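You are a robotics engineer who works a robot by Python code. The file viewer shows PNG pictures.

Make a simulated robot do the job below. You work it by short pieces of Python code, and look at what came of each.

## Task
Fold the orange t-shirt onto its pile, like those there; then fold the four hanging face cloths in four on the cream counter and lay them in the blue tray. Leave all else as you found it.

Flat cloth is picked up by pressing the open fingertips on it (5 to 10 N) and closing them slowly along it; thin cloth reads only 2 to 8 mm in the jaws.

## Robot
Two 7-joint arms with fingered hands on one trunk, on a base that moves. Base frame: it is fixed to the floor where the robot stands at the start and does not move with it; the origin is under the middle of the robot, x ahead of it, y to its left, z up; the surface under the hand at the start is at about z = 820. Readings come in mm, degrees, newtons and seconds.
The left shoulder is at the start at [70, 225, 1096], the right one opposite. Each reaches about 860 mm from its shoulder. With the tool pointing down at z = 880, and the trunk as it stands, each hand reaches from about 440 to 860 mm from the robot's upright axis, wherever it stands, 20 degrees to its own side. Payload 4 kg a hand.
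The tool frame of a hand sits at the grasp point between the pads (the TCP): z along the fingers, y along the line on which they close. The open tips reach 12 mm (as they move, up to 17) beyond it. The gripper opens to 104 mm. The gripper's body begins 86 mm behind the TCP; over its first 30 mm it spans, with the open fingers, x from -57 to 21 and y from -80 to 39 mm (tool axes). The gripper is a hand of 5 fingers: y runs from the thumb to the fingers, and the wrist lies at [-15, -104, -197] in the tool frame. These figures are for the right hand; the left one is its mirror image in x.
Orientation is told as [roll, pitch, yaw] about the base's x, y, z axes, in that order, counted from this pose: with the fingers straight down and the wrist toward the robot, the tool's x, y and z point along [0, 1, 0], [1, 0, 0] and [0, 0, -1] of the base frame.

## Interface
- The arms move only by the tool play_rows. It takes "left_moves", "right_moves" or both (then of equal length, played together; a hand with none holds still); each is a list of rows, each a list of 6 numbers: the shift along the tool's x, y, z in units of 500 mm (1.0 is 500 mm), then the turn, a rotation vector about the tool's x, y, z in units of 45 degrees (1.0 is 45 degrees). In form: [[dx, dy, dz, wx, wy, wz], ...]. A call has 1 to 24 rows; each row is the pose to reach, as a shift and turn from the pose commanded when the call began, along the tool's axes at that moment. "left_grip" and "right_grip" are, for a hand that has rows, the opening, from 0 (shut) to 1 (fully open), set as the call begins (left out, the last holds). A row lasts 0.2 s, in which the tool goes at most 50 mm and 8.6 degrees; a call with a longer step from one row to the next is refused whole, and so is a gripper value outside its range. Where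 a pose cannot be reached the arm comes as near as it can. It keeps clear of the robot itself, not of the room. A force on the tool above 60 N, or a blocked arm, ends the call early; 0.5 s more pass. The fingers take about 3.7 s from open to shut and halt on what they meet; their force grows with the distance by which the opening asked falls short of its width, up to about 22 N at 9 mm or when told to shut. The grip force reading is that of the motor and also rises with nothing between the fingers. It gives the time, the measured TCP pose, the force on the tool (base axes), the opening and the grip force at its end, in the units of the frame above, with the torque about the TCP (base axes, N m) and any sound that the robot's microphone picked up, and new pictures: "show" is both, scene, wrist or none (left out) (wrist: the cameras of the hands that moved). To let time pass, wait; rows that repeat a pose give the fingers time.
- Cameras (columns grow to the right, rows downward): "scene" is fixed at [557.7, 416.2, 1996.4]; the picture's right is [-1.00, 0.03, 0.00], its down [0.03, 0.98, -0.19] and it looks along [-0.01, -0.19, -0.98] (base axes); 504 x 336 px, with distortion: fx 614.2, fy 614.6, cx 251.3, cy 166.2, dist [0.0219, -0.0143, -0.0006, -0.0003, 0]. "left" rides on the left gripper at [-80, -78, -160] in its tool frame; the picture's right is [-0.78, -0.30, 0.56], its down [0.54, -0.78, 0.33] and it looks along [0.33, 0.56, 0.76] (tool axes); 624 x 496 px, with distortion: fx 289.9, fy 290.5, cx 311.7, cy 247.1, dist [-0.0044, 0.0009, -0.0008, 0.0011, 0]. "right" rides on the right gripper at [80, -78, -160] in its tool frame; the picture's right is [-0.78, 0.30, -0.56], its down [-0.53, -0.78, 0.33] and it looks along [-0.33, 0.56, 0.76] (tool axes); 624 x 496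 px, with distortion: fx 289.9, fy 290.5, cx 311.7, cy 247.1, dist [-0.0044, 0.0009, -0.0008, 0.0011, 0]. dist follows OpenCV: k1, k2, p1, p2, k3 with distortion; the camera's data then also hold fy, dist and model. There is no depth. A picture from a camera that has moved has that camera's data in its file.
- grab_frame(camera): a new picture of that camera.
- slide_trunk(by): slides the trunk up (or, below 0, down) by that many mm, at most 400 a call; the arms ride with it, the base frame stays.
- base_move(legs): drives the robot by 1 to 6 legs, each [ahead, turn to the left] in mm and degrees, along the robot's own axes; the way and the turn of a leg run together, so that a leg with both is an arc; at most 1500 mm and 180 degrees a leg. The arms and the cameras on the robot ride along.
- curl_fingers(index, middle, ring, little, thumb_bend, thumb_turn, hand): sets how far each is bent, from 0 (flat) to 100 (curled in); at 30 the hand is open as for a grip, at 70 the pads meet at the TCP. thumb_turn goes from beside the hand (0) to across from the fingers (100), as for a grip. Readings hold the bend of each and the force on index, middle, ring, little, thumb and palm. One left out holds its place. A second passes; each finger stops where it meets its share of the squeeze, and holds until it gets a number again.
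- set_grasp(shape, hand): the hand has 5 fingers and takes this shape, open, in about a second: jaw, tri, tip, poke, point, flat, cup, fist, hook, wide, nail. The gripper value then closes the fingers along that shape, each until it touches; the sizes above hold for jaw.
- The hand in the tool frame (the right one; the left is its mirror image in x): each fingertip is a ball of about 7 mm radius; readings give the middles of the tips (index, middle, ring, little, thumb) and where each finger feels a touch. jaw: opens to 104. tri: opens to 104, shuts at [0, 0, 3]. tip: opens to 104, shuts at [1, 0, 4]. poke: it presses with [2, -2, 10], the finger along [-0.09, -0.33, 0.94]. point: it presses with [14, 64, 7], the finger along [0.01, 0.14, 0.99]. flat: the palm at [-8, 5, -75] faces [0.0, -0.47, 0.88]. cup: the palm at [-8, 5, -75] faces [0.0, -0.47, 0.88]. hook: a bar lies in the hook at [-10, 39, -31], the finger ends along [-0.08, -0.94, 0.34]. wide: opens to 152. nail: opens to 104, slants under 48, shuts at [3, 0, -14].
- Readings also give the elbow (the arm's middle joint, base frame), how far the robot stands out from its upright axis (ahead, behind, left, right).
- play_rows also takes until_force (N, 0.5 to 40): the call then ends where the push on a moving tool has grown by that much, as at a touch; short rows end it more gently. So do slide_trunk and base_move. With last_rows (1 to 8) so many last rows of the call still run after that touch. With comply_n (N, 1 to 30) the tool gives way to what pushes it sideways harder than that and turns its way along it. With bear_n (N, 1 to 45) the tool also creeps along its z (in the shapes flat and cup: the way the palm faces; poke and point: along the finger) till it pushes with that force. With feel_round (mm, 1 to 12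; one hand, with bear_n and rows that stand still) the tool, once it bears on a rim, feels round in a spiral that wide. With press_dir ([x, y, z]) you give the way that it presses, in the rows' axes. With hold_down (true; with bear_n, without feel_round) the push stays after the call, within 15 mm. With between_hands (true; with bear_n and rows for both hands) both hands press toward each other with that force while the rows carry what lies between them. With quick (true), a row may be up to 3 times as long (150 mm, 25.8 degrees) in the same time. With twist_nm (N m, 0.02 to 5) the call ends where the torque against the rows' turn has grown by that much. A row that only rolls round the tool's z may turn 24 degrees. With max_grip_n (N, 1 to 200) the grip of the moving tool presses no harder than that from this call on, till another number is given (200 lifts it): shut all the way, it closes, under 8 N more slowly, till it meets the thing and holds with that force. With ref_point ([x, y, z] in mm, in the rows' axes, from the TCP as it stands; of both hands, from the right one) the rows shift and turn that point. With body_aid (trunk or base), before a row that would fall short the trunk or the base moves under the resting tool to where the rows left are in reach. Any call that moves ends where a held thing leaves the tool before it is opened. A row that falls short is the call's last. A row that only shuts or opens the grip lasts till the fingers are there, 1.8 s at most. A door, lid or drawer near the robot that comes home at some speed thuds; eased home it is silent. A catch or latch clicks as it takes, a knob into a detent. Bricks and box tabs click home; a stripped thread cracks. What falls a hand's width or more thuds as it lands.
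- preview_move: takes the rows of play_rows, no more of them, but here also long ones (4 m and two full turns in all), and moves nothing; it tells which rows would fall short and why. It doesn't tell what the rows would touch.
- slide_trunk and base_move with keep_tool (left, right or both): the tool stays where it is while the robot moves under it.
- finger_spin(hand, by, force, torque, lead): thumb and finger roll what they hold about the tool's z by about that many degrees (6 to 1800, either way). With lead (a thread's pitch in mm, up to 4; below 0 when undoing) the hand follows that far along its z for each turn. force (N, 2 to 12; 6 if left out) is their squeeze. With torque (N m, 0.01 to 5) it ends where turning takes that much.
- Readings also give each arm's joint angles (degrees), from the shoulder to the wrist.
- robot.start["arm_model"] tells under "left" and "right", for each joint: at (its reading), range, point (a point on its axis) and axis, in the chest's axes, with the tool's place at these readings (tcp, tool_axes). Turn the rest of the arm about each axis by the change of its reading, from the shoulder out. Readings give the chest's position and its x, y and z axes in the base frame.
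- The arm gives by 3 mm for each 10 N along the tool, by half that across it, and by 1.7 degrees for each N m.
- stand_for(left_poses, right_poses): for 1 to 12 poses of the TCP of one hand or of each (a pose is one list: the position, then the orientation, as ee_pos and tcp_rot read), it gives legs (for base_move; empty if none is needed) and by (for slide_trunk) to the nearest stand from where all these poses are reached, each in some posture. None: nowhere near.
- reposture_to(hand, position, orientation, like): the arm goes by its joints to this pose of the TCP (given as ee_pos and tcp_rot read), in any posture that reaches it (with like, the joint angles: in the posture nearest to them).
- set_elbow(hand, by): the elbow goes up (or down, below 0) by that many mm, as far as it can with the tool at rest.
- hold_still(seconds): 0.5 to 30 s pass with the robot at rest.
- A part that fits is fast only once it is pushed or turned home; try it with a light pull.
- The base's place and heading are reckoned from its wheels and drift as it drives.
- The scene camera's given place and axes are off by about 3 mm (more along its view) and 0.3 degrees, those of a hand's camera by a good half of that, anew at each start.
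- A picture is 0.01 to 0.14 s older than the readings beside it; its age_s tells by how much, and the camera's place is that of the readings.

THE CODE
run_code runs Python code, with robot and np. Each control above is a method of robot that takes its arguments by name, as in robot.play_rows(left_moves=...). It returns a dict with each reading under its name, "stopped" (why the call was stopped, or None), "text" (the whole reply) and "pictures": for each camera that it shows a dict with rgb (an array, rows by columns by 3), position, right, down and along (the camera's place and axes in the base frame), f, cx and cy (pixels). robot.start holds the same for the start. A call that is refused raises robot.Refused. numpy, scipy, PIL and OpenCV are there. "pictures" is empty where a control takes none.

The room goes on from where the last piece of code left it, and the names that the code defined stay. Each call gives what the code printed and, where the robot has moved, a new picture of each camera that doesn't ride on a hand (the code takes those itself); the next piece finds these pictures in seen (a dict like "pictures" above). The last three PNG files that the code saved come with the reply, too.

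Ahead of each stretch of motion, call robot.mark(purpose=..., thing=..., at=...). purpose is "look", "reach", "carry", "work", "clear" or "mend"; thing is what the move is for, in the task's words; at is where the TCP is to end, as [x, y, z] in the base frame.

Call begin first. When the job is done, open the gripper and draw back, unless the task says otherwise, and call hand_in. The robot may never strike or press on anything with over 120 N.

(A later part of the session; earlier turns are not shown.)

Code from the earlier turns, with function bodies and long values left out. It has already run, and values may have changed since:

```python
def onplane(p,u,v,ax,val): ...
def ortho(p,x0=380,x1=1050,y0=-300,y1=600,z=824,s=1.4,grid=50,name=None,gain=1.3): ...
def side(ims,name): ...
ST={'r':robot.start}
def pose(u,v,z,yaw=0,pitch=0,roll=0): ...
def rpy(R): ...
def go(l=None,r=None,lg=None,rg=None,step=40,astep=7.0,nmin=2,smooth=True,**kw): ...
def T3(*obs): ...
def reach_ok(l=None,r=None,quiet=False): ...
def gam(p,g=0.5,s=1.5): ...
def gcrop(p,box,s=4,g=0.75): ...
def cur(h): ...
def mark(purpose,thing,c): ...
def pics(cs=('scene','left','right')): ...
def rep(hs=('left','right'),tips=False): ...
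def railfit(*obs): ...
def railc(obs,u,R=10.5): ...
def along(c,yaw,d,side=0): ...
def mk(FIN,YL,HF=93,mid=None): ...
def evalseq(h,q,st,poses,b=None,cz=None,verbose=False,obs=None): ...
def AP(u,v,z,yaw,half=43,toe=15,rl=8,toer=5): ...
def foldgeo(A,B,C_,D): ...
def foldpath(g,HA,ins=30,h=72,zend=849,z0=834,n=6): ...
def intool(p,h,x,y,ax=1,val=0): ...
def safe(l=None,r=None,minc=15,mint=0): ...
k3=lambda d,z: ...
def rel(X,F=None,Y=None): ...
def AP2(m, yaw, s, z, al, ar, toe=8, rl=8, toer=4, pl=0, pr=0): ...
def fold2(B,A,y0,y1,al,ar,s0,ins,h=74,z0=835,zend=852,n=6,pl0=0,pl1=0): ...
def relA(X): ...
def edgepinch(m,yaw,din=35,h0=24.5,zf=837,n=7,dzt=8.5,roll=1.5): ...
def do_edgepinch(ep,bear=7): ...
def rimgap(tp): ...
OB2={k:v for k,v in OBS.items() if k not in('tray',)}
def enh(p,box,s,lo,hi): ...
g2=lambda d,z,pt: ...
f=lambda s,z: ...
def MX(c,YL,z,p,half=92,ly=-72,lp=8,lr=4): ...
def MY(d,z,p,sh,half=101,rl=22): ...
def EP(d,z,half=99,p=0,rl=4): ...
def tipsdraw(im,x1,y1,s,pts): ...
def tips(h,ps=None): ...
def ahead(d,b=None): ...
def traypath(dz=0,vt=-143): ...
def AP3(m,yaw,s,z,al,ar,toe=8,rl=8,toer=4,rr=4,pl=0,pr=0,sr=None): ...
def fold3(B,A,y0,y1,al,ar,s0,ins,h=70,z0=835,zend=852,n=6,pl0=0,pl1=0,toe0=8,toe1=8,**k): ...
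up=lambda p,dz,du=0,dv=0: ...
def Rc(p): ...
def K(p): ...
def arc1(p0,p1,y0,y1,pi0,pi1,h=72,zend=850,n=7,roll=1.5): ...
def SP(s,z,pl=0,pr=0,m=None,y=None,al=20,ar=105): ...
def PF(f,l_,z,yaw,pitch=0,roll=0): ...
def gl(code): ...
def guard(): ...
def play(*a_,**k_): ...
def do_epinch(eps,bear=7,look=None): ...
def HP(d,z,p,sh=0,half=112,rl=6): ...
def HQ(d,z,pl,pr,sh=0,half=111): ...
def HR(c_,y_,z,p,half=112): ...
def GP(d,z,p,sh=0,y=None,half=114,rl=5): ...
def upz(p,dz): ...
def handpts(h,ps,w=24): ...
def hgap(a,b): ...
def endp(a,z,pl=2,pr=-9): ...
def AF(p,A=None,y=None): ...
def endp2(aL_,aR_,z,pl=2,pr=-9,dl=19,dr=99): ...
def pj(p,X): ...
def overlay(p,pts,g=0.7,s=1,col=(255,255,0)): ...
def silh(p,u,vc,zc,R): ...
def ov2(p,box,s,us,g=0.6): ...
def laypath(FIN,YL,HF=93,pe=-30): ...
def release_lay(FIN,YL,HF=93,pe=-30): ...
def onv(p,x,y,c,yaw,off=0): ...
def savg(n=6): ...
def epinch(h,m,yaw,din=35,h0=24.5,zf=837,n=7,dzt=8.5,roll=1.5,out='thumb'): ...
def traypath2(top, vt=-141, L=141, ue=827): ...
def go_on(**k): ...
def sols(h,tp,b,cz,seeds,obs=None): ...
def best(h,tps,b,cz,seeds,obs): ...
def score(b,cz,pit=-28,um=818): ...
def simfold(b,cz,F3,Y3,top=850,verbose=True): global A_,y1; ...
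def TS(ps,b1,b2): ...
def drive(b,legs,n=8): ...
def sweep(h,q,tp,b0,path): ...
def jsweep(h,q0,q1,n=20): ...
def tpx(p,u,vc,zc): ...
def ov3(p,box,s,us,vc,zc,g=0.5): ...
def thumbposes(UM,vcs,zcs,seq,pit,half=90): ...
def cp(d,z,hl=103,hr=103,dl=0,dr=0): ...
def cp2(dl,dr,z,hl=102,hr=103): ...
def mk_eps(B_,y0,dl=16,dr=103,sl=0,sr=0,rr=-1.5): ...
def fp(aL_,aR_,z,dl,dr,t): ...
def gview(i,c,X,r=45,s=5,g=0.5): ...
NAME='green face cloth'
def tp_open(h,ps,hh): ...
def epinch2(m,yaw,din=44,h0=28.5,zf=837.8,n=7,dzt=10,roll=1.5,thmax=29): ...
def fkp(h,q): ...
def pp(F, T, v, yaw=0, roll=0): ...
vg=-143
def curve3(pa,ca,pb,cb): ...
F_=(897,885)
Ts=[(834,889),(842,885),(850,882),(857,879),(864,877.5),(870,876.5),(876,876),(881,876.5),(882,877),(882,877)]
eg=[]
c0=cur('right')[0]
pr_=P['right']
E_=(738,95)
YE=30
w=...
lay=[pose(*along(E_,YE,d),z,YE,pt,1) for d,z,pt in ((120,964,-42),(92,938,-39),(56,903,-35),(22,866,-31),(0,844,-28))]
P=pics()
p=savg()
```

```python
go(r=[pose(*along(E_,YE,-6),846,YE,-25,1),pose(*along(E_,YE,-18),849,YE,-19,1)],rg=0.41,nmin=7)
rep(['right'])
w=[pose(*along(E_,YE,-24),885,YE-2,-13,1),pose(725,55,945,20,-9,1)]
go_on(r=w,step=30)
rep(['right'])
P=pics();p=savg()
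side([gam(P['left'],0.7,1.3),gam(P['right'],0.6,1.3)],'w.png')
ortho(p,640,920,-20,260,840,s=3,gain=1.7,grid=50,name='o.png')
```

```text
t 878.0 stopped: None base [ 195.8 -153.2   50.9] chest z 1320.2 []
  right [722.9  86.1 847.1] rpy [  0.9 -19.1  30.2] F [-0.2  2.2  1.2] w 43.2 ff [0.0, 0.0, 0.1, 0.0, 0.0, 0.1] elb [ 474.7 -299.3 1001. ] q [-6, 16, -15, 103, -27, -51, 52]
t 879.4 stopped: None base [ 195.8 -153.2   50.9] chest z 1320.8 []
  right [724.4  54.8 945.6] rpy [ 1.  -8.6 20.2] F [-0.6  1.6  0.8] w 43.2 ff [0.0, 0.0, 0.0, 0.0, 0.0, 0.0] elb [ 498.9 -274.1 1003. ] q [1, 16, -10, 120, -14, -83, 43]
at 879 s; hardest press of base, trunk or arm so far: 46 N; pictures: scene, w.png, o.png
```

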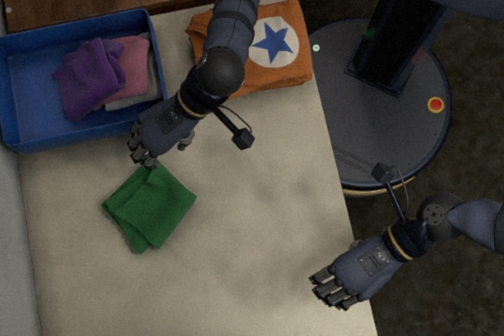

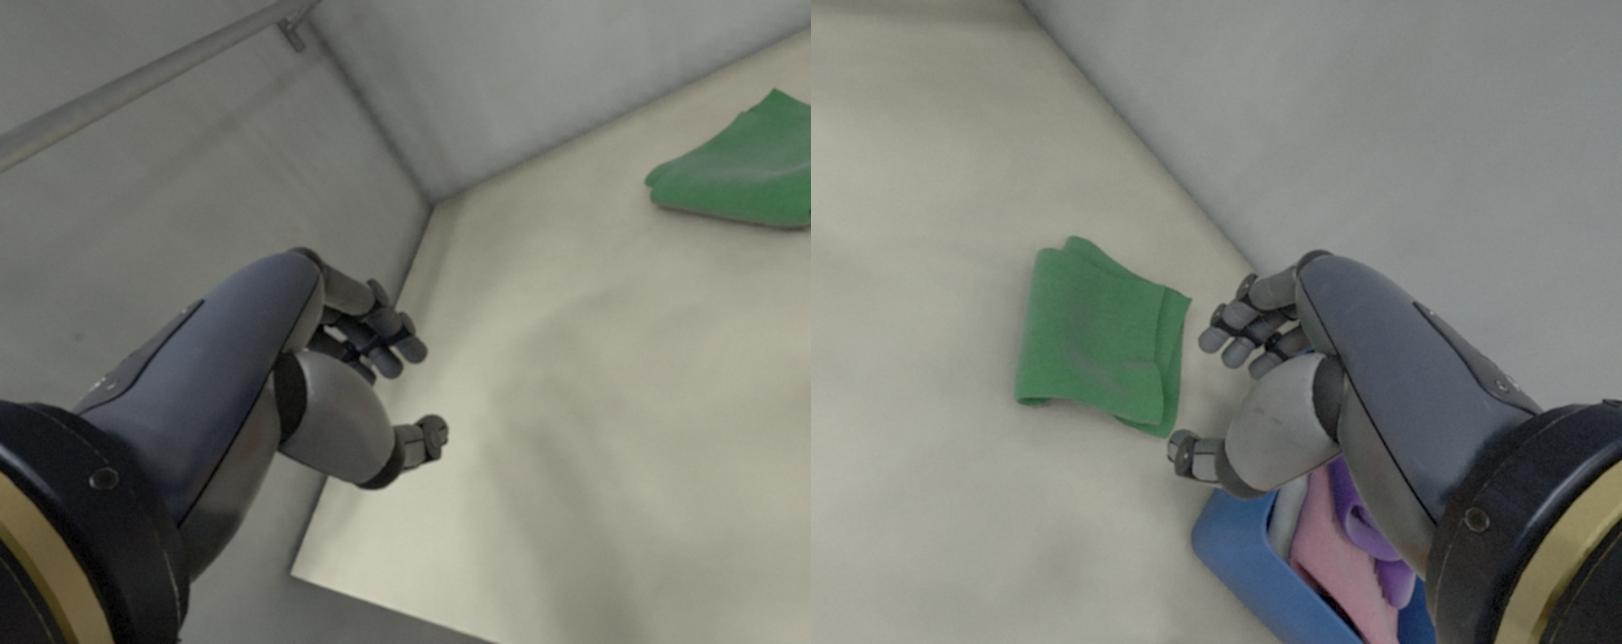

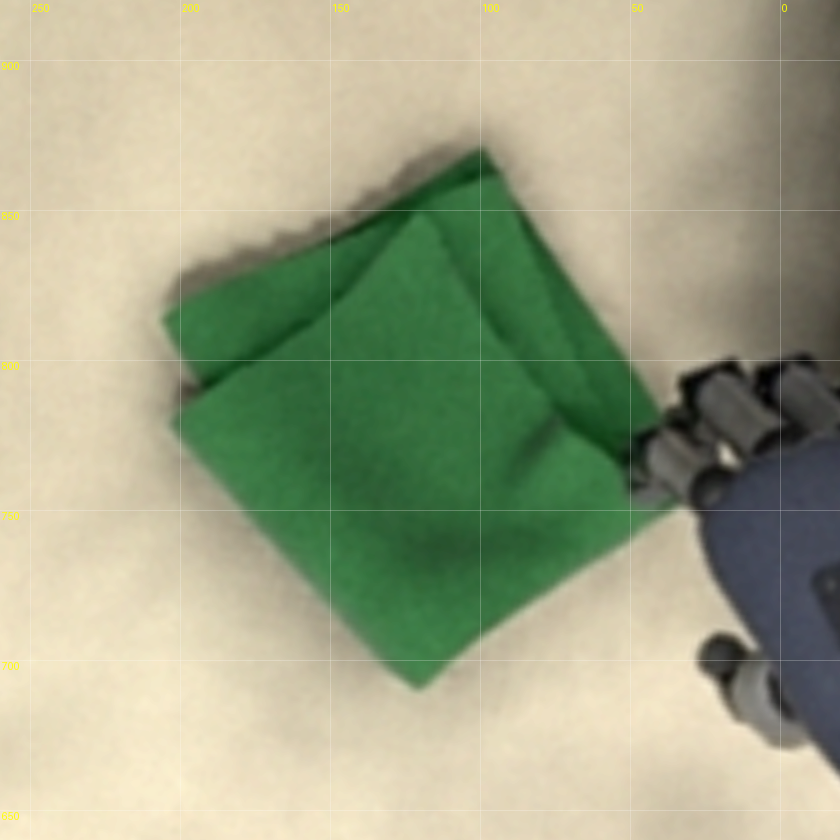

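```python
pA=P['right']
vp=-143
w=[pose(750,-20,975,10,-7,1),pose(785,-115,968,2,-5,1),pose(798,vp,935,0,-4,1)]
o,Q=evalseq('right',ST['r']['right_joint angles'],cur('right'),w,verbose=True,obs=OB2)
print([rimgap(x) for x in w])
if reach_ok(None,w):
    mark('mend','purple face cloth',pose(800,vp,882))
    go(r=w,rg=0.58,step=40)
    rep(['right'],tips=True)
    P=pics();p=savg();pB=P['right']
    gcrop(pB,(90,170,400,496),3.2,0.5).save('z2.png')
    gcrop(pA,(280,330,500,496),4.5,0.5).save('z.png')
```

```text
r [750. -20. 975.] (0, 17, 48, 'torso') [-2, 19, 0, 127, -11, -92, 44] [ 501. -301. 1007.]
   r [ 785. -115.  968.] (0, 16, 56, 'torso') [-12, 22, 16, 128, -3, -89, 44] [ 490. -356. 1020.]
   r [ 798. -143.  935.] (0, 17, 60, 'fan') [-16, 22, 19, 123, -1, -82, 44] [ 475. -372. 1023.]
[80, 77, 53]
t 881.3 stopped: None base [ 195.8 -153.1   50.9] chest z 1321.1 []
  right [ 797.8 -143.6  934.4] rpy [ 0.9 -4.4 -0. ] F [ 1.4  2.4 -1.3] w 59.5 ff [0.1, 0.0, 0.0, 0.1, 0.1, 0.1] elb [ 470.9 -370.2 1024. ] q [-16, 21, 20, 124, -2, -82, 44]
    tips [[835.5, -137.2, 933.4], [835.1, -153.8, 932.1], [834.7, -171.6, 936.4], [836.3, -185.7, 949.0], [759.8, -143.5, 928.4]]
at 881 s; hardest press of base, trunk or arm so far: 46 N; pictures: scene, z2.png, z.png
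```

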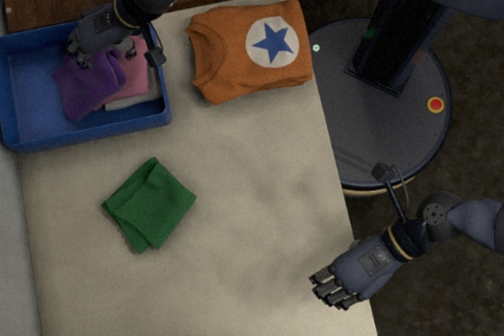

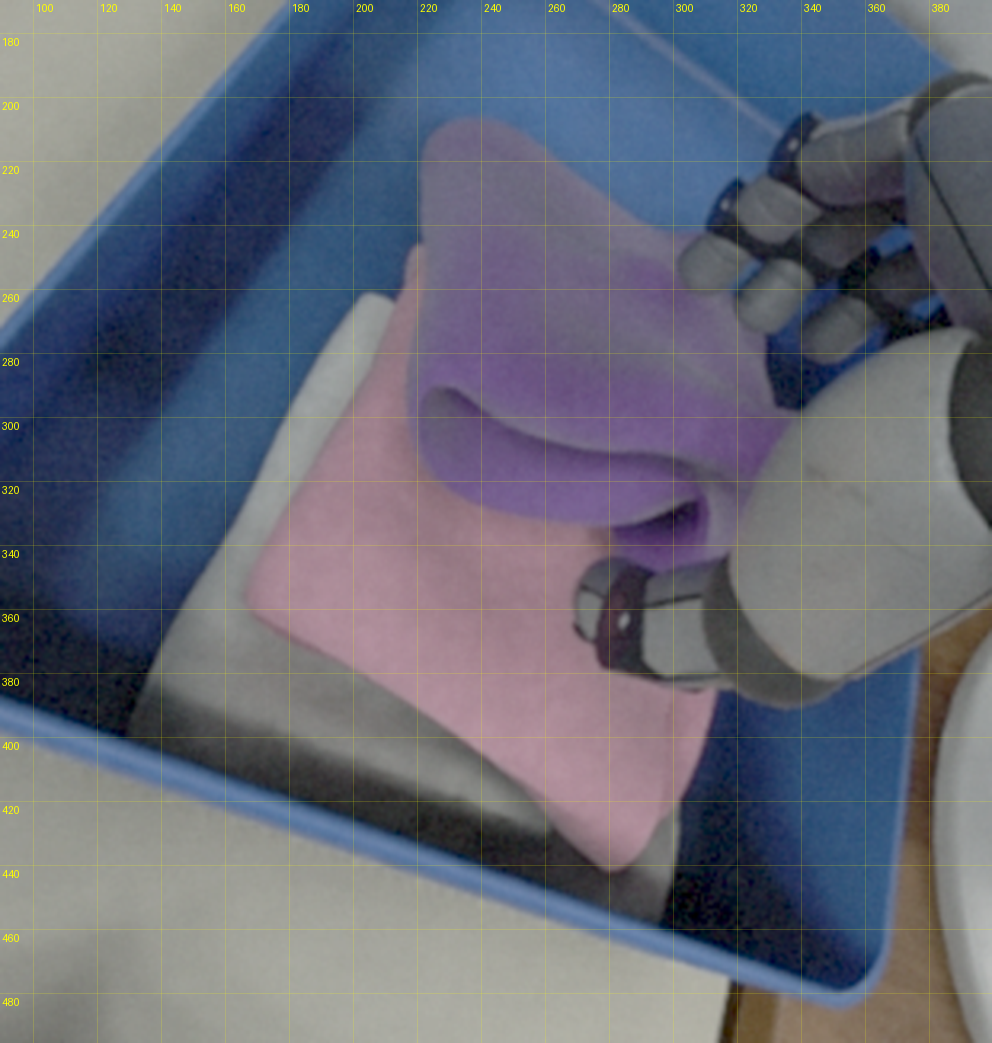

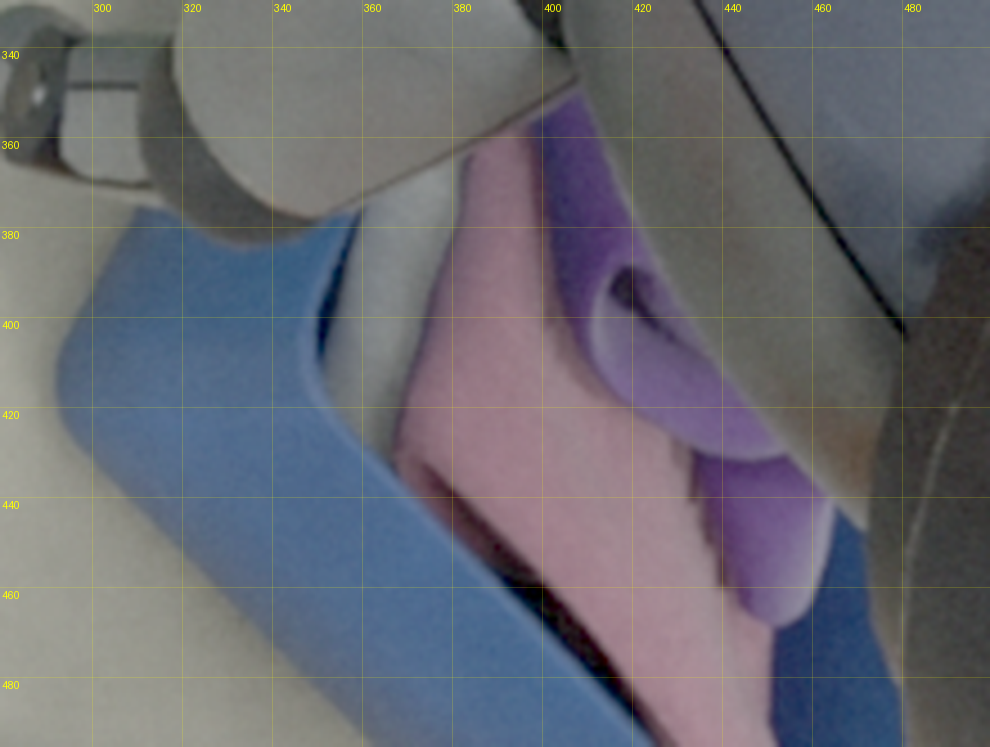

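```python
print('pink corner',T3((pB,167,357),(pA,368,432)))
print('loop inner top',T3((pB,229,293),(pA,418,390)))
print('loop left',T3((pB,219,300),(pA,411,400)))
print('lower near');curve3(pA,[(416,416),(424,423),(435,429),(447,431)],pB,[(221,310),(228,321),(240,328),(260,332),(280,334),(295,329)])
print('purple near-right corner',T3((pA,452,468),(p,124,46)))
for z in (865,875,885): print(z,[onplane(pB,*x,2,z) for x in ((240,328),(260,332),(280,334),(250,305),(280,311))])
```

```text
pink corner (array([745.4, -93.6, 858.1]), [2.4, 2.4])
loop inner top (array([ 792.6, -103.7,  897. ]), [0.4, 0.4])
loop left (array([ 783.9, -101.8,  892.5]), [3.3, 3.3])
lower near
(416, 416) [237. 326.] (array([ 779.5, -122.5,  883.1]), [0.1, 0.1])
(424, 423) [256. 331.] (array([ 783.9, -138.2,  879.7]), [0.1, 0.1])
(435, 429) [277. 334.] (array([ 790.7, -156.5,  878. ]), [0.0, 0.0])
(447, 431) [280. 334.] (array([ 783.6, -150.4,  897.3]), [0.1, 0.1])
purple near-right corner (array([ 769.8, -186.6,  879.9]), [1.5, 1.5])
865 [array([ 785.8, -130. ,  865. ]), array([ 790.3, -147. ,  865. ]), array([ 796.7, -164.6,  865. ]), array([ 806.8, -129.9,  865. ]), array([ 815.3, -157.4,  865. ])]
875 [array([ 782.3, -127.1,  875. ]), array([ 786.6, -143.4,  875. ]), array([ 792.7, -160.2,  875. ]), array([ 802.4, -127.1,  875. ]), array([ 810.5, -153.4,  875. ])]
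885 [array([ 778.8, -124.3,  885. ]), array([ 782.9, -139.8,  885. ]), array([ 788.7, -155.9,  885. ]), array([ 797.9, -124.3,  885. ]), array([ 805.7, -149.3,  885. ])]
at 881 s; hardest press of base, trunk or arm so far: 46 N; pictures: none, as the robot has not moved
```

```python
Ts=[(764,872),(772,871),(780,870),(788,869.5),(796,869),(803,868.5),(810,868.5),(816,868.5),(820,869),(820,869),(820,869)]
Fs=[(836,879)]*5+[(836,878),(836,877),(836,875.5),(836,874.8),(836,874.8),(836,874.8)]
eg=[pp(F,T_,vp,0,1.0) for F,T_ in zip(Fs,Ts)]
print([(np.round(x[0][[0,2]],1).tolist(),round(rpy(x[1])[1],1),rimgap(upz((x[0]+[9,0,0],x[1]),0))) for x in eg])
go(r=upz(eg[0],22),rg=0.55,step=20)
go(r=eg[0],step=8,until_force=8)
rep(['right'],tips=True)
P=pics();pB=P['right']
gcrop(pB,(90,170,400,496),3.2,0.5).save('z2.png')
```

```text
[([799.7, 879.0], np.float64(-5.6), 27), ([803.6, 878.5], np.float64(-7.1), 27), ([807.4, 878.0], np.float64(-9.1), 27), ([811.3, 877.7], np.float64(-11.2), 27), ([815.2, 877.4], np.float64(-14.0), 25), ([818.5, 876.6], np.float64(-16.1), 22), ([821.9, 876.1], np.float64(-18.1), 19), ([824.8, 875.3], np.float64(-19.3), 18), ([826.8, 875.2], np.float64(-19.9), 18), ([826.8, 875.2], np.float64(-19.9), 18), ([826.8, 875.2], np.float64(-19.9), 18)]
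t 883.5 stopped: None base [ 195.8 -153.2   50.9] chest z 1321.1 []
  right [ 799.5 -142.3  880.9] rpy [ 1.1 -5.6 -0. ] F [-0.8  0.6  2. ] w 57.1 ff [0.1, 0.0, 0.0, 0.0, 0.0, 0.0] elb [ 451.4 -369.9 1020. ] q [-18, 19, 17, 116, -6, -71, 47]
    tips [[835.9, -136.2, 880.4], [835.5, -153.0, 880.3], [836.4, -170.3, 883.6], [836.2, -184.7, 896.3], [763.6, -142.0, 874.2]]
at 884 s; hardest press of base, trunk or arm so far: 46 N; pictures: scene, z2.png
```

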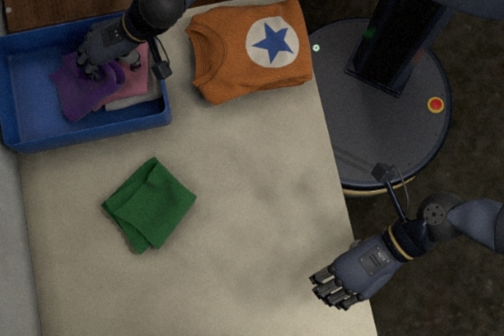

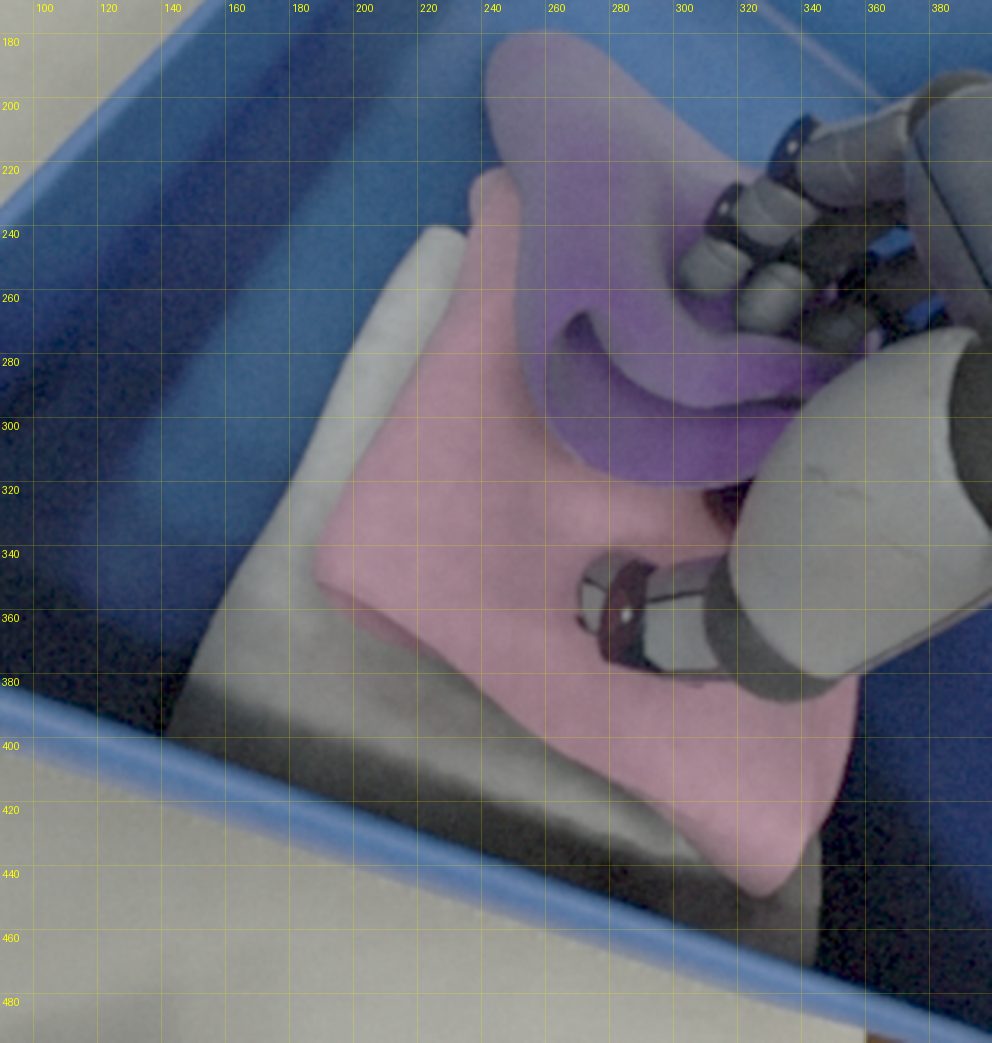

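```python
Ts=[(772,871.5),(780,871),(788,870.5),(796,870),(803,870),(810,870),(816,870),(820,870.3),(820,870.3),(820,870.3)]
Fs=[(836,879)]*4+[(836,879),(836,878.5),(836,877),(836,876.1),(836,876.1),(836,876.1)]
eg=[pp(F,T_,vp,0,1.0) for F,T_ in zip(Fs,Ts)]
play({'right':eg},rg=0.0)
rep(['right'],tips=True)
c0=cur('right')[0]
go(r=pose(c0[0]+8,vp,c0[2]+30,0,-24,1),step=14)
rep(['right'],tips=True)
P=pics();p=savg();pB=P['right']
gcrop(pB,(90,170,400,496),3.2,0.5).save('z2.png')
gcrop(p,(15,25,175,140),7,0.55).save('z.png')
```

```text
t 886.9 stopped: None base [ 195.8 -153.1   50.9] chest z 1321.1 []
  right [ 827.5 -143.2  877.7] rpy [  0.9 -20.   -0. ] F [1.2 1.4 5.1] w 5.1 ff [0.0, 0.0, 0.1, 0.0, 0.1, 0.1] elb [ 425.6 -362.  1015. ] q [-20, 14, 16, 112, -24, -55, 54]
    tips [[834.6, -136.7, 875.2], [835.3, -154.1, 874.4], [831.2, -171.3, 877.1], [827.7, -186.2, 889.7], [806.6, -143.4, 865.7]]
t 888.3 stopped: None base [ 195.8 -153.2   50.9] chest z 1320.7 []
  right [ 835.5 -143.2  905.5] rpy [  1.  -23.7  -0.1] F [-0.2  0.7 -0.4] w 0.0 ff [0.0, 0.1, 0.0, 0.0, 0.0, 0.0] elb [ 427.8 -365.6 1016. ] q [-20, 15, 17, 115, -26, -55, 54]
    tips [[840.1, -137.9, 902.9], [841.2, -151.7, 902.5], [837.9, -171.2, 903.7], [832.7, -186.5, 916.7], [819.1, -143.7, 894.4]]
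at 888 s; hardest press of base, trunk or arm so far: 46 N; pictures: scene, z2.png, z.png
```

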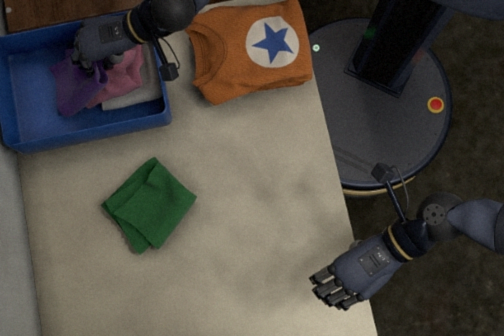

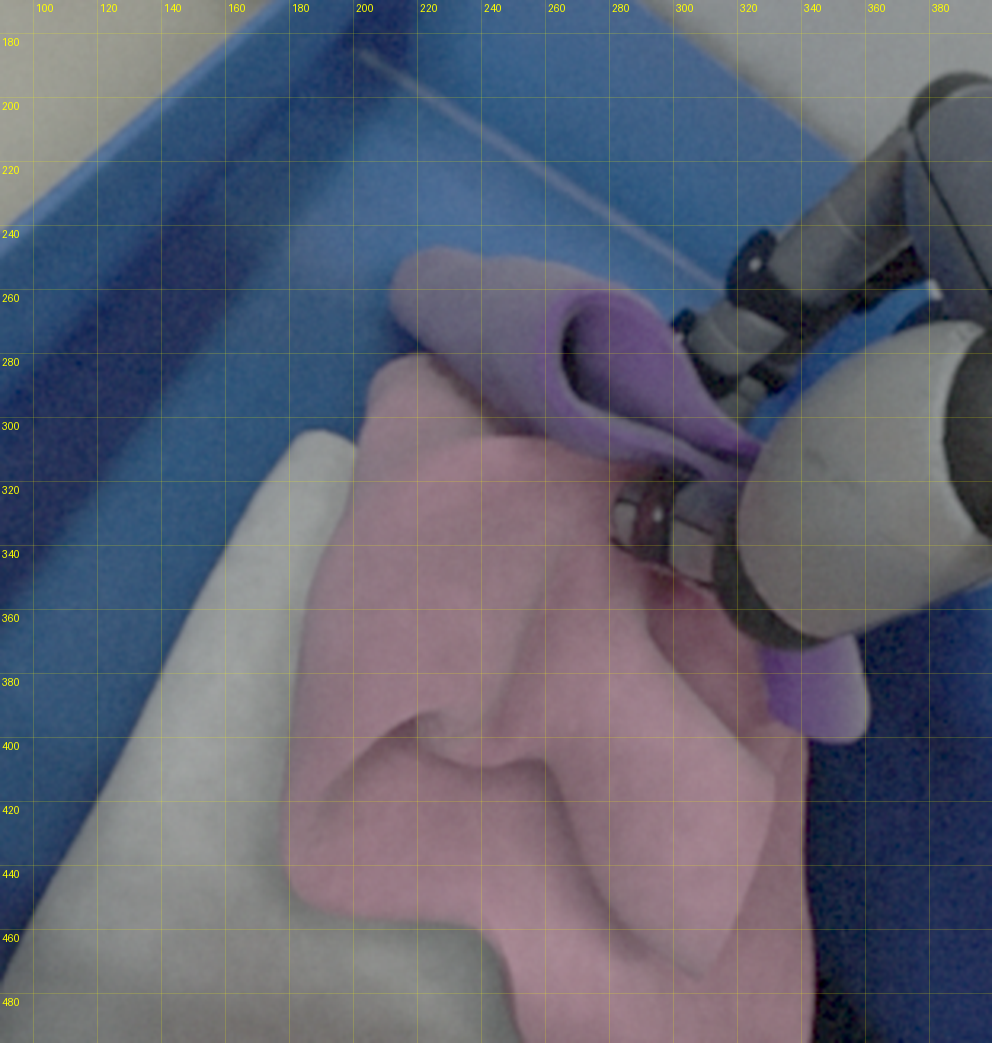

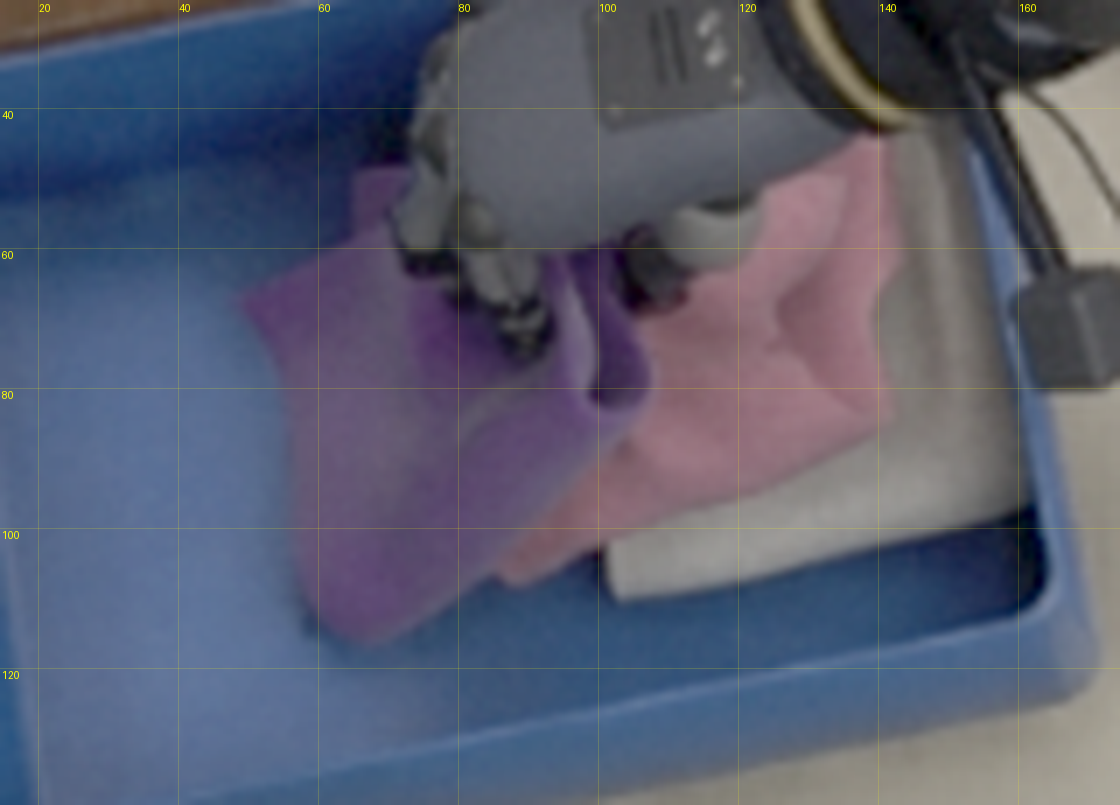

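```python
mark('mend','pink face cloth',pose(798,vp,879))
go(r=eg[-1],step=14)
Ts=[(818,870),(812,870),(804,870),(796,870),(788,870),(780,870),(772,870.5),(764,871),(760,871.5),(760,871.5)]
Fs=[(836,876.5),(836,877.5),(836,879),(836,880),(836,881),(836,882),(836,882),(836,882),(836,882),(836,882)]
rv=[pp(F,T_,vp,0,1.0) for F,T_ in zip(Fs,Ts)]
print([rimgap((x[0]+[9,0,0],x[1])) for x in rv])
play({'right':rv},rg=0.58)
rep(['right'],tips=True)
P=pics();p=savg();pB=P['right']
gcrop(pB,(90,170,400,496),3.2,0.5).save('z2.png')
gcrop(p,(15,25,175,140),7,0.55).save('z.png')
```

```text
[18, 22, 24, 26, 25, 23, 23, 23, 23, 23]
t 892.0 stopped: None base [ 195.8 -153.2   50.9] chest z 1320.7 []
  right [ 797.3 -143.1  878.6] rpy [ 0.9 -7.8 -0. ] F [1.  1.2 0.5] w 60.5 ff [0.1, 0.0, 0.0, 0.0, 0.0, 0.1] elb [ 440.3 -369.4 1019. ] q [-20, 17, 17, 117, -10, -68, 47]
    tips [[834.1, -137.3, 880.1], [835.7, -153.9, 880.1], [835.7, -170.7, 883.3], [834.9, -185.0, 895.5], [760.3, -143.3, 870.0]]
at 892 s; hardest press of base, trunk or arm so far: 46 N; pictures: scene, z2.png, z.png
```

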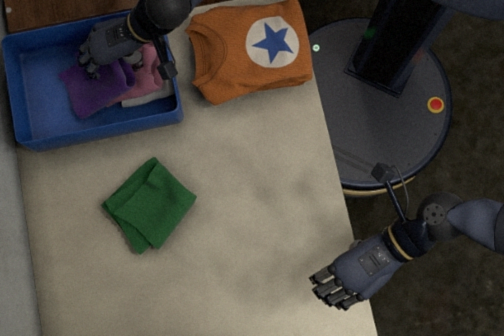

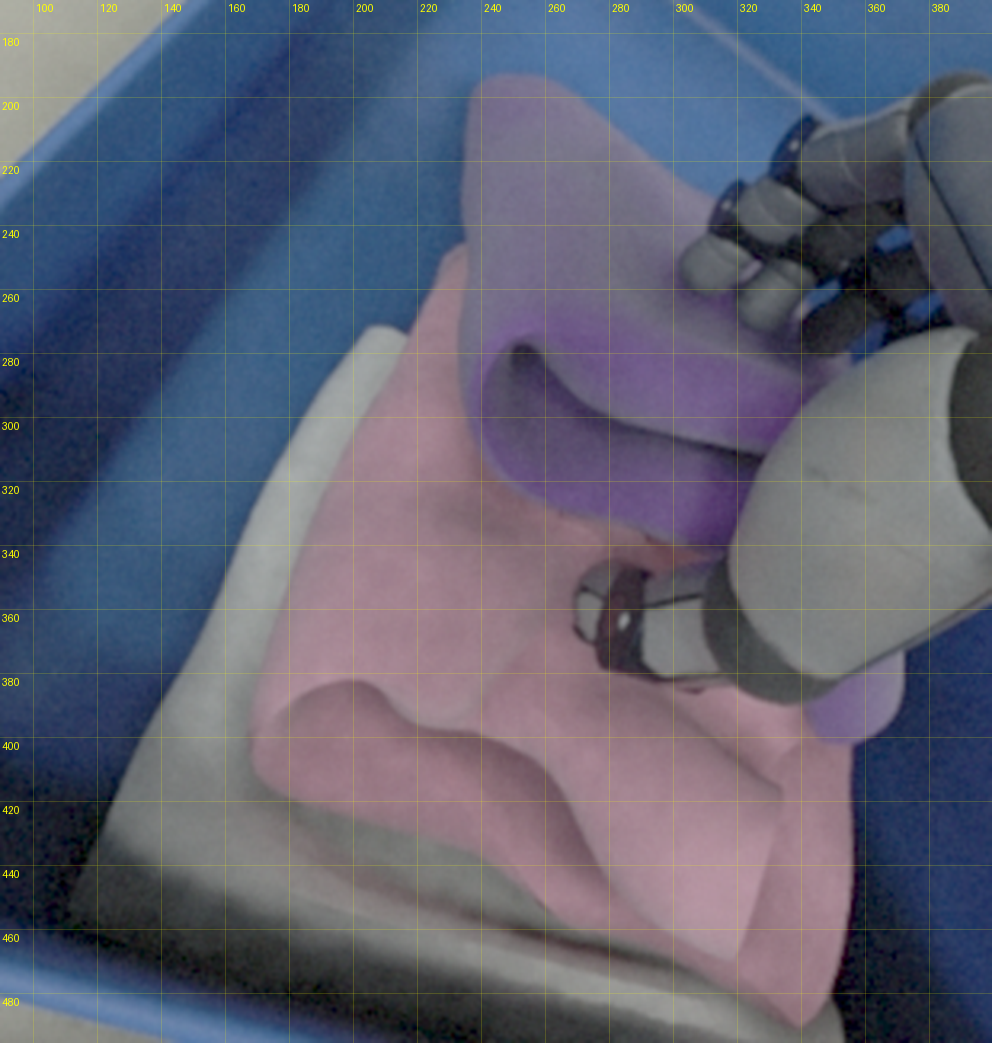

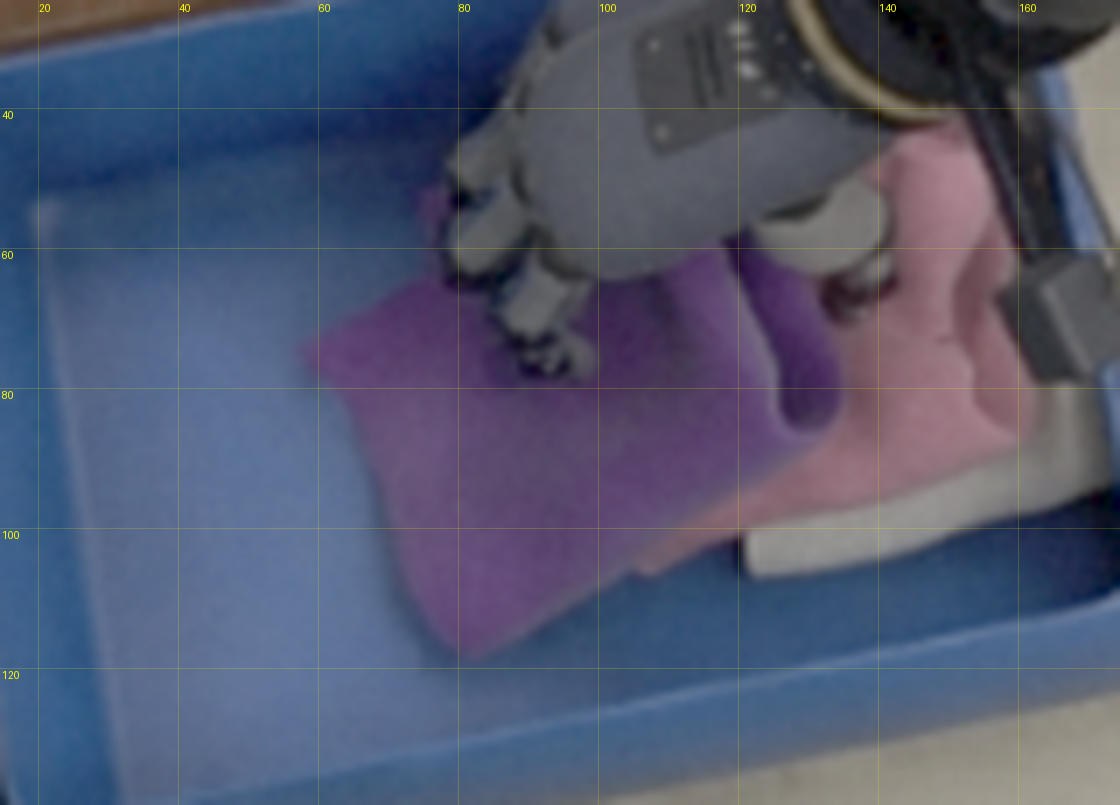

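```python
mark('mend','purple face cloth',pose(950,-135,846))
go(r=[pose(800,vp,905,0,-5,1),pose(812,vp,922,0,-2,1)],step=20)
go(r=[pose(835,-138,924,0,2,1),pose(852,-134,915,0,5,1)],rg=0.08,nmin=8)
rep(['right'],tips=True)
P=pics();p=savg();pC=P['right']
gam(pC,0.55,1.8).save('w.png')
ortho(p,660,1030,-280,20,860,s=2.6,gain=1.9,grid=50,name='o.png')
```

```text
t 895.4 stopped: None base [ 195.8 -153.2   50.9] chest z 1320.9 []
  right [ 852.  -133.7  914.8] rpy [1.  5.1 0. ] F [-0.8  1.9  1. ] w 6.1 ff [0.0, 0.1, 0.0, 0.0, 0.0, 0.0] elb [ 535.2 -339.7 1030. ] q [-5, 27, 21, 107, 9, -85, 39]
    tips [[862.8, -127.2, 909.3], [862.8, -144.3, 908.1], [863.7, -161.8, 913.8], [866.7, -175.7, 925.1], [839.7, -133.8, 912.2]]
at 895 s; hardest press of base, trunk or arm so far: 46 N; pictures: scene, w.png, o.png
```

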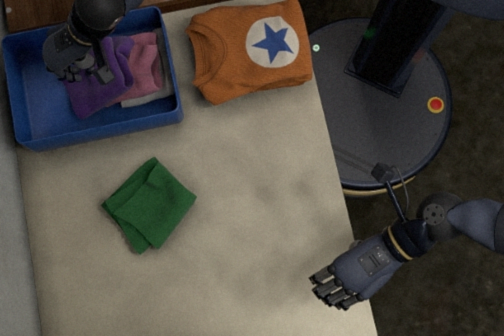

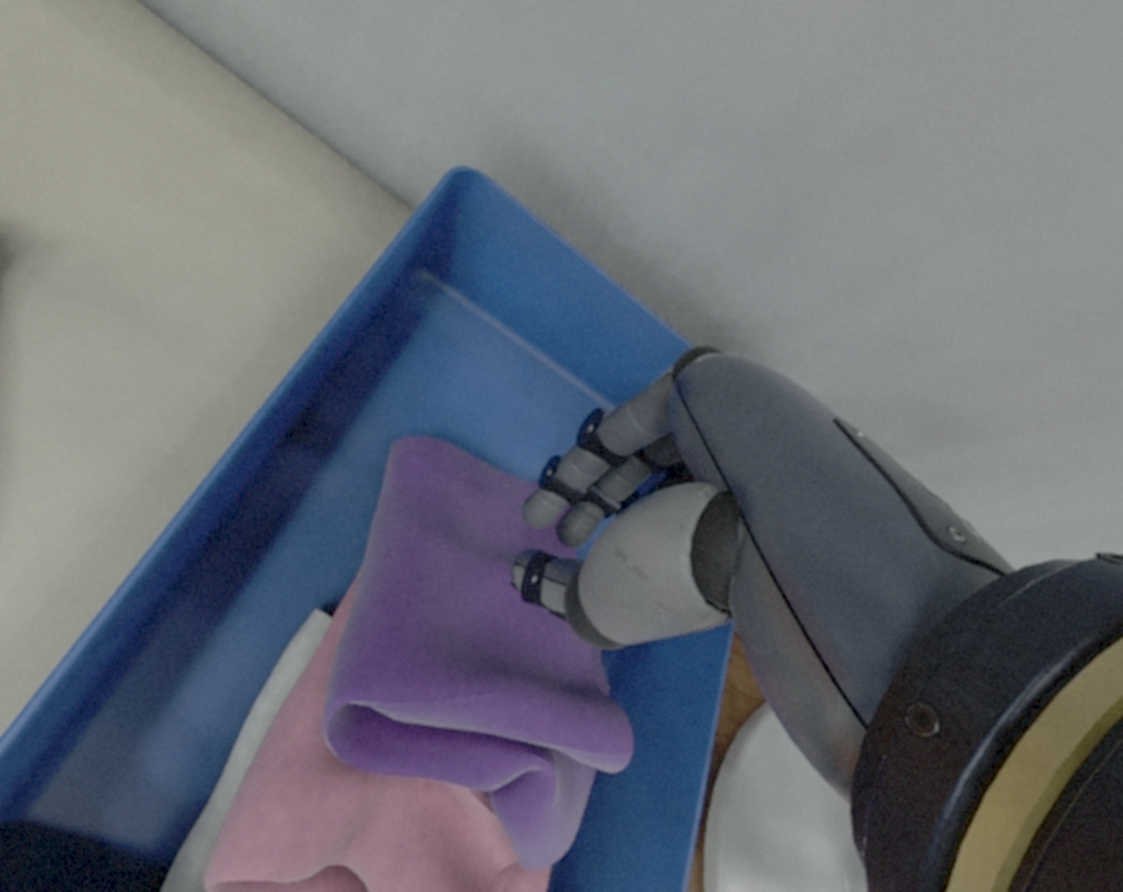

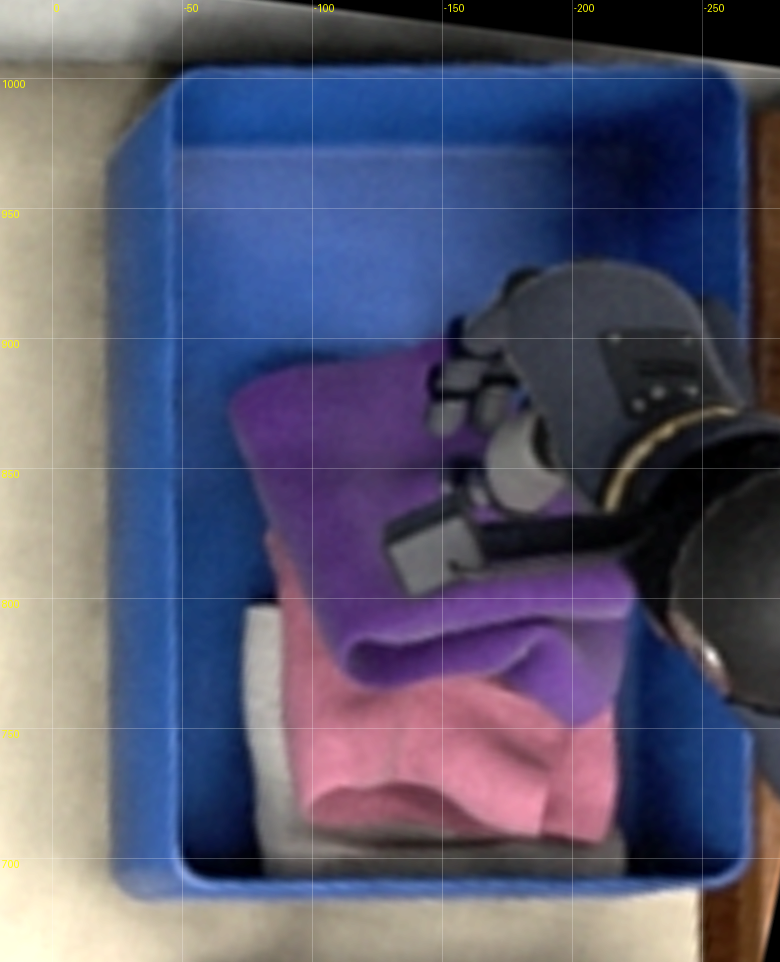

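```python
vs=-132
go(r=pose(854,vs,880,0,5,1),step=20)
go(r=pose(858,vs,848,0,5,1),step=8,until_force=6)
rep(['right'],tips=True)
z_=cur('right')[0][2]
go(r=pose(898,vs,min(z_,848)-1,0,0,1),step=9)
rep(['right'],tips=True)
P=pics();p=savg();pC=P['right']
gam(pC,0.55,1.8).save('w.png')
ortho(p,660,1030,-280,20,860,s=2.6,gain=1.9,grid=50,name='o.png')
```

```text
STOP stopped in row 5 (right hand): the force on the tool changed by as much as was asked; the commanded pose now lies on the row's line, as far along as the tool got
t 898.6 stopped: stopped in row 5 (right hand): the force on the tool changed by as much as was asked; the commanded pose now lies on the row's line, as far along as the tool got base [ 195.8 -153.1   50.9] chest z 1320.9 []
  right [ 857.4 -131.4  854.4] rpy [1.1 5.1 0. ] F [1.3 1.2 1.1] w 8.2 ff [0.0, 0.1, 0.0, 0.1, 0.1, 0.1] elb [ 521.5 -332.5 1023. ] q [-5, 24, 18, 98, 6, -74, 39]
    tips [[864.9, -125.0, 850.7], [866.6, -142.3, 850.7], [863.0, -159.5, 852.9], [866.6, -173.5, 865.0], [848.4, -130.7, 854.2]]
t 900.4 stopped: None base [ 195.8 -153.2   50.9] chest z 1321.0 []
  right [ 898.  -132.5  848.2] rpy [ 0.7 -0.3  0.2] F [-1.6  1.4  3.2] w 1.4 ff [0.0, 0.1, 0.1, 0.0, 0.1, 0.1] elb [ 535.8 -323.5 1026. ] q [-2, 26, 18, 91, 3, -66, 39]
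    tips [[903.6, -125.7, 842.9], [904.4, -143.5, 845.0], [900.9, -160.4, 847.7], [901.5, -174.3, 859.9], [887.0, -131.8, 845.4]]
at 900 s; hardest press of base, trunk or arm so far: 46 N; pictures: scene, w.png, o.png
```

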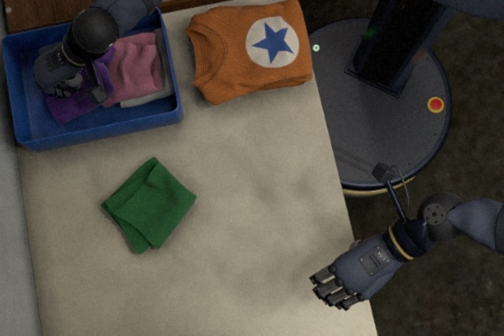

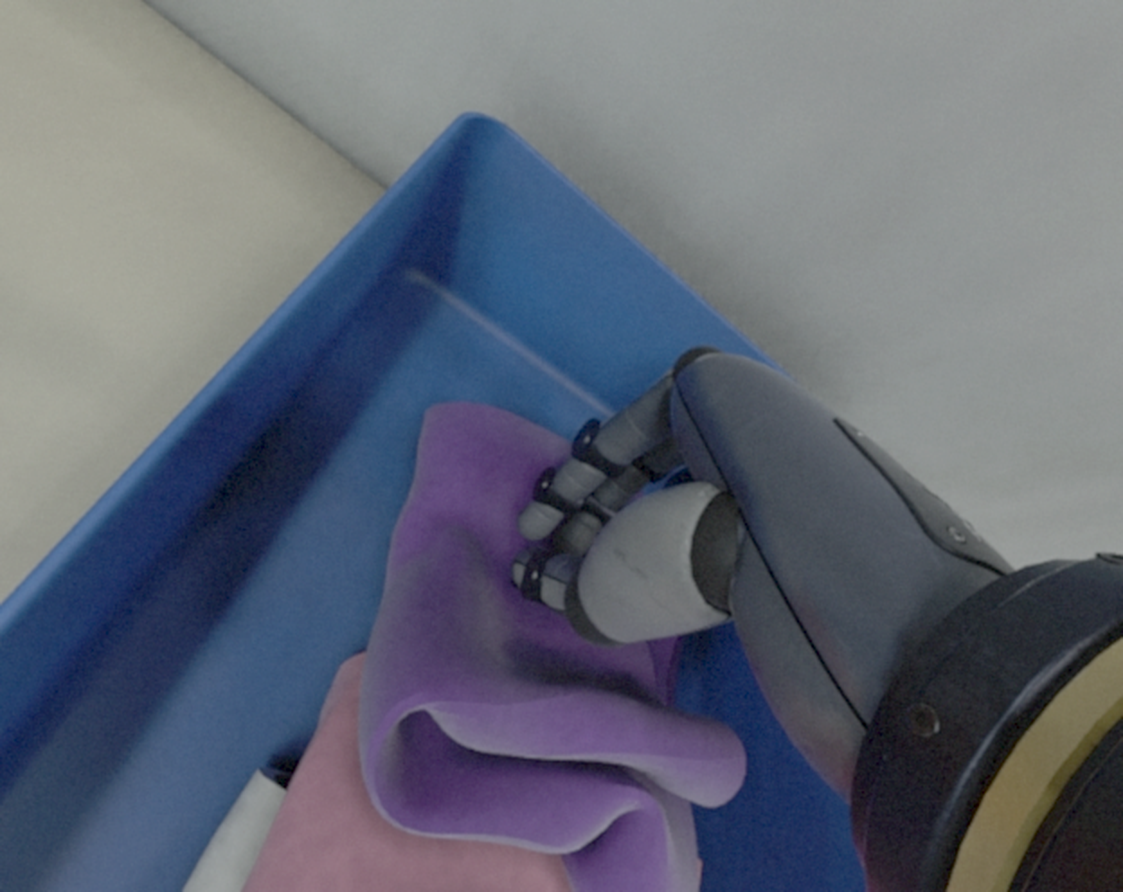

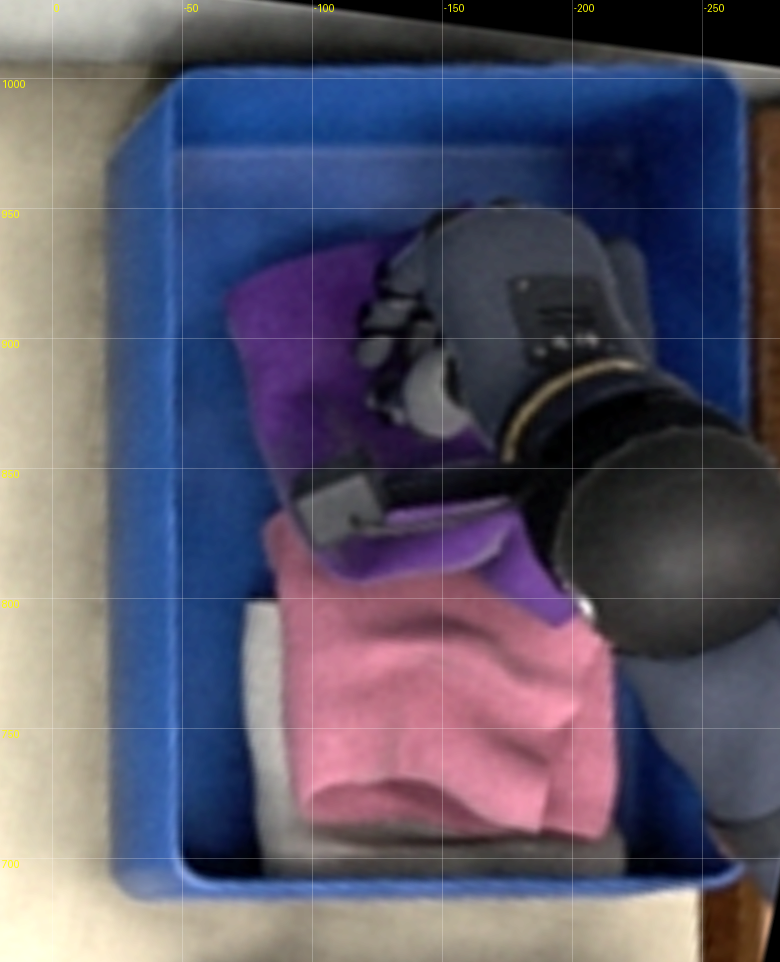

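```python
w=[pose(927,vs-2,847,-9,-6,1)]
o,Q=evalseq('right',ST['r']['right_joint angles'],cur('right'),w,verbose=True,obs=OB2)
go(r=w,step=8,astep=3)
rep(['right'],tips=True)
P=pics();p=savg();pC=P['right']
gam(pC,0.55,1.8).save('w.png')
ortho(p,660,1030,-280,20,860,s=2.6,gain=1.9,grid=50,name='o.png')
```

```text
r [ 927. -134.  847.] (0, 46, 24, 'fan') [3, 23, 17, 86, -9, -64, 48] [ 538. -298. 1020.]
t 902.0 stopped: None base [ 195.8 -153.2   50.9] chest z 1321.0 []
  right [ 926.1 -133.8  847.3] rpy [ 0.7 -5.8 -8.9] F [-2.5  1.1  5.1] w 2.0 ff [0.0, 0.0, 0.0, 0.0, 0.0, 0.0] elb [ 538.9 -296.5 1020. ] q [2, 23, 18, 86, -9, -64, 48]
    tips [[931.7, -128.5, 843.9], [931.0, -145.8, 844.7], [921.7, -162.0, 847.7], [921.9, -175.5, 859.3], [917.0, -132.2, 844.2]]
at 902 s; hardest press of base, trunk or arm so far: 46 N; pictures: scene, w.png, o.png
```

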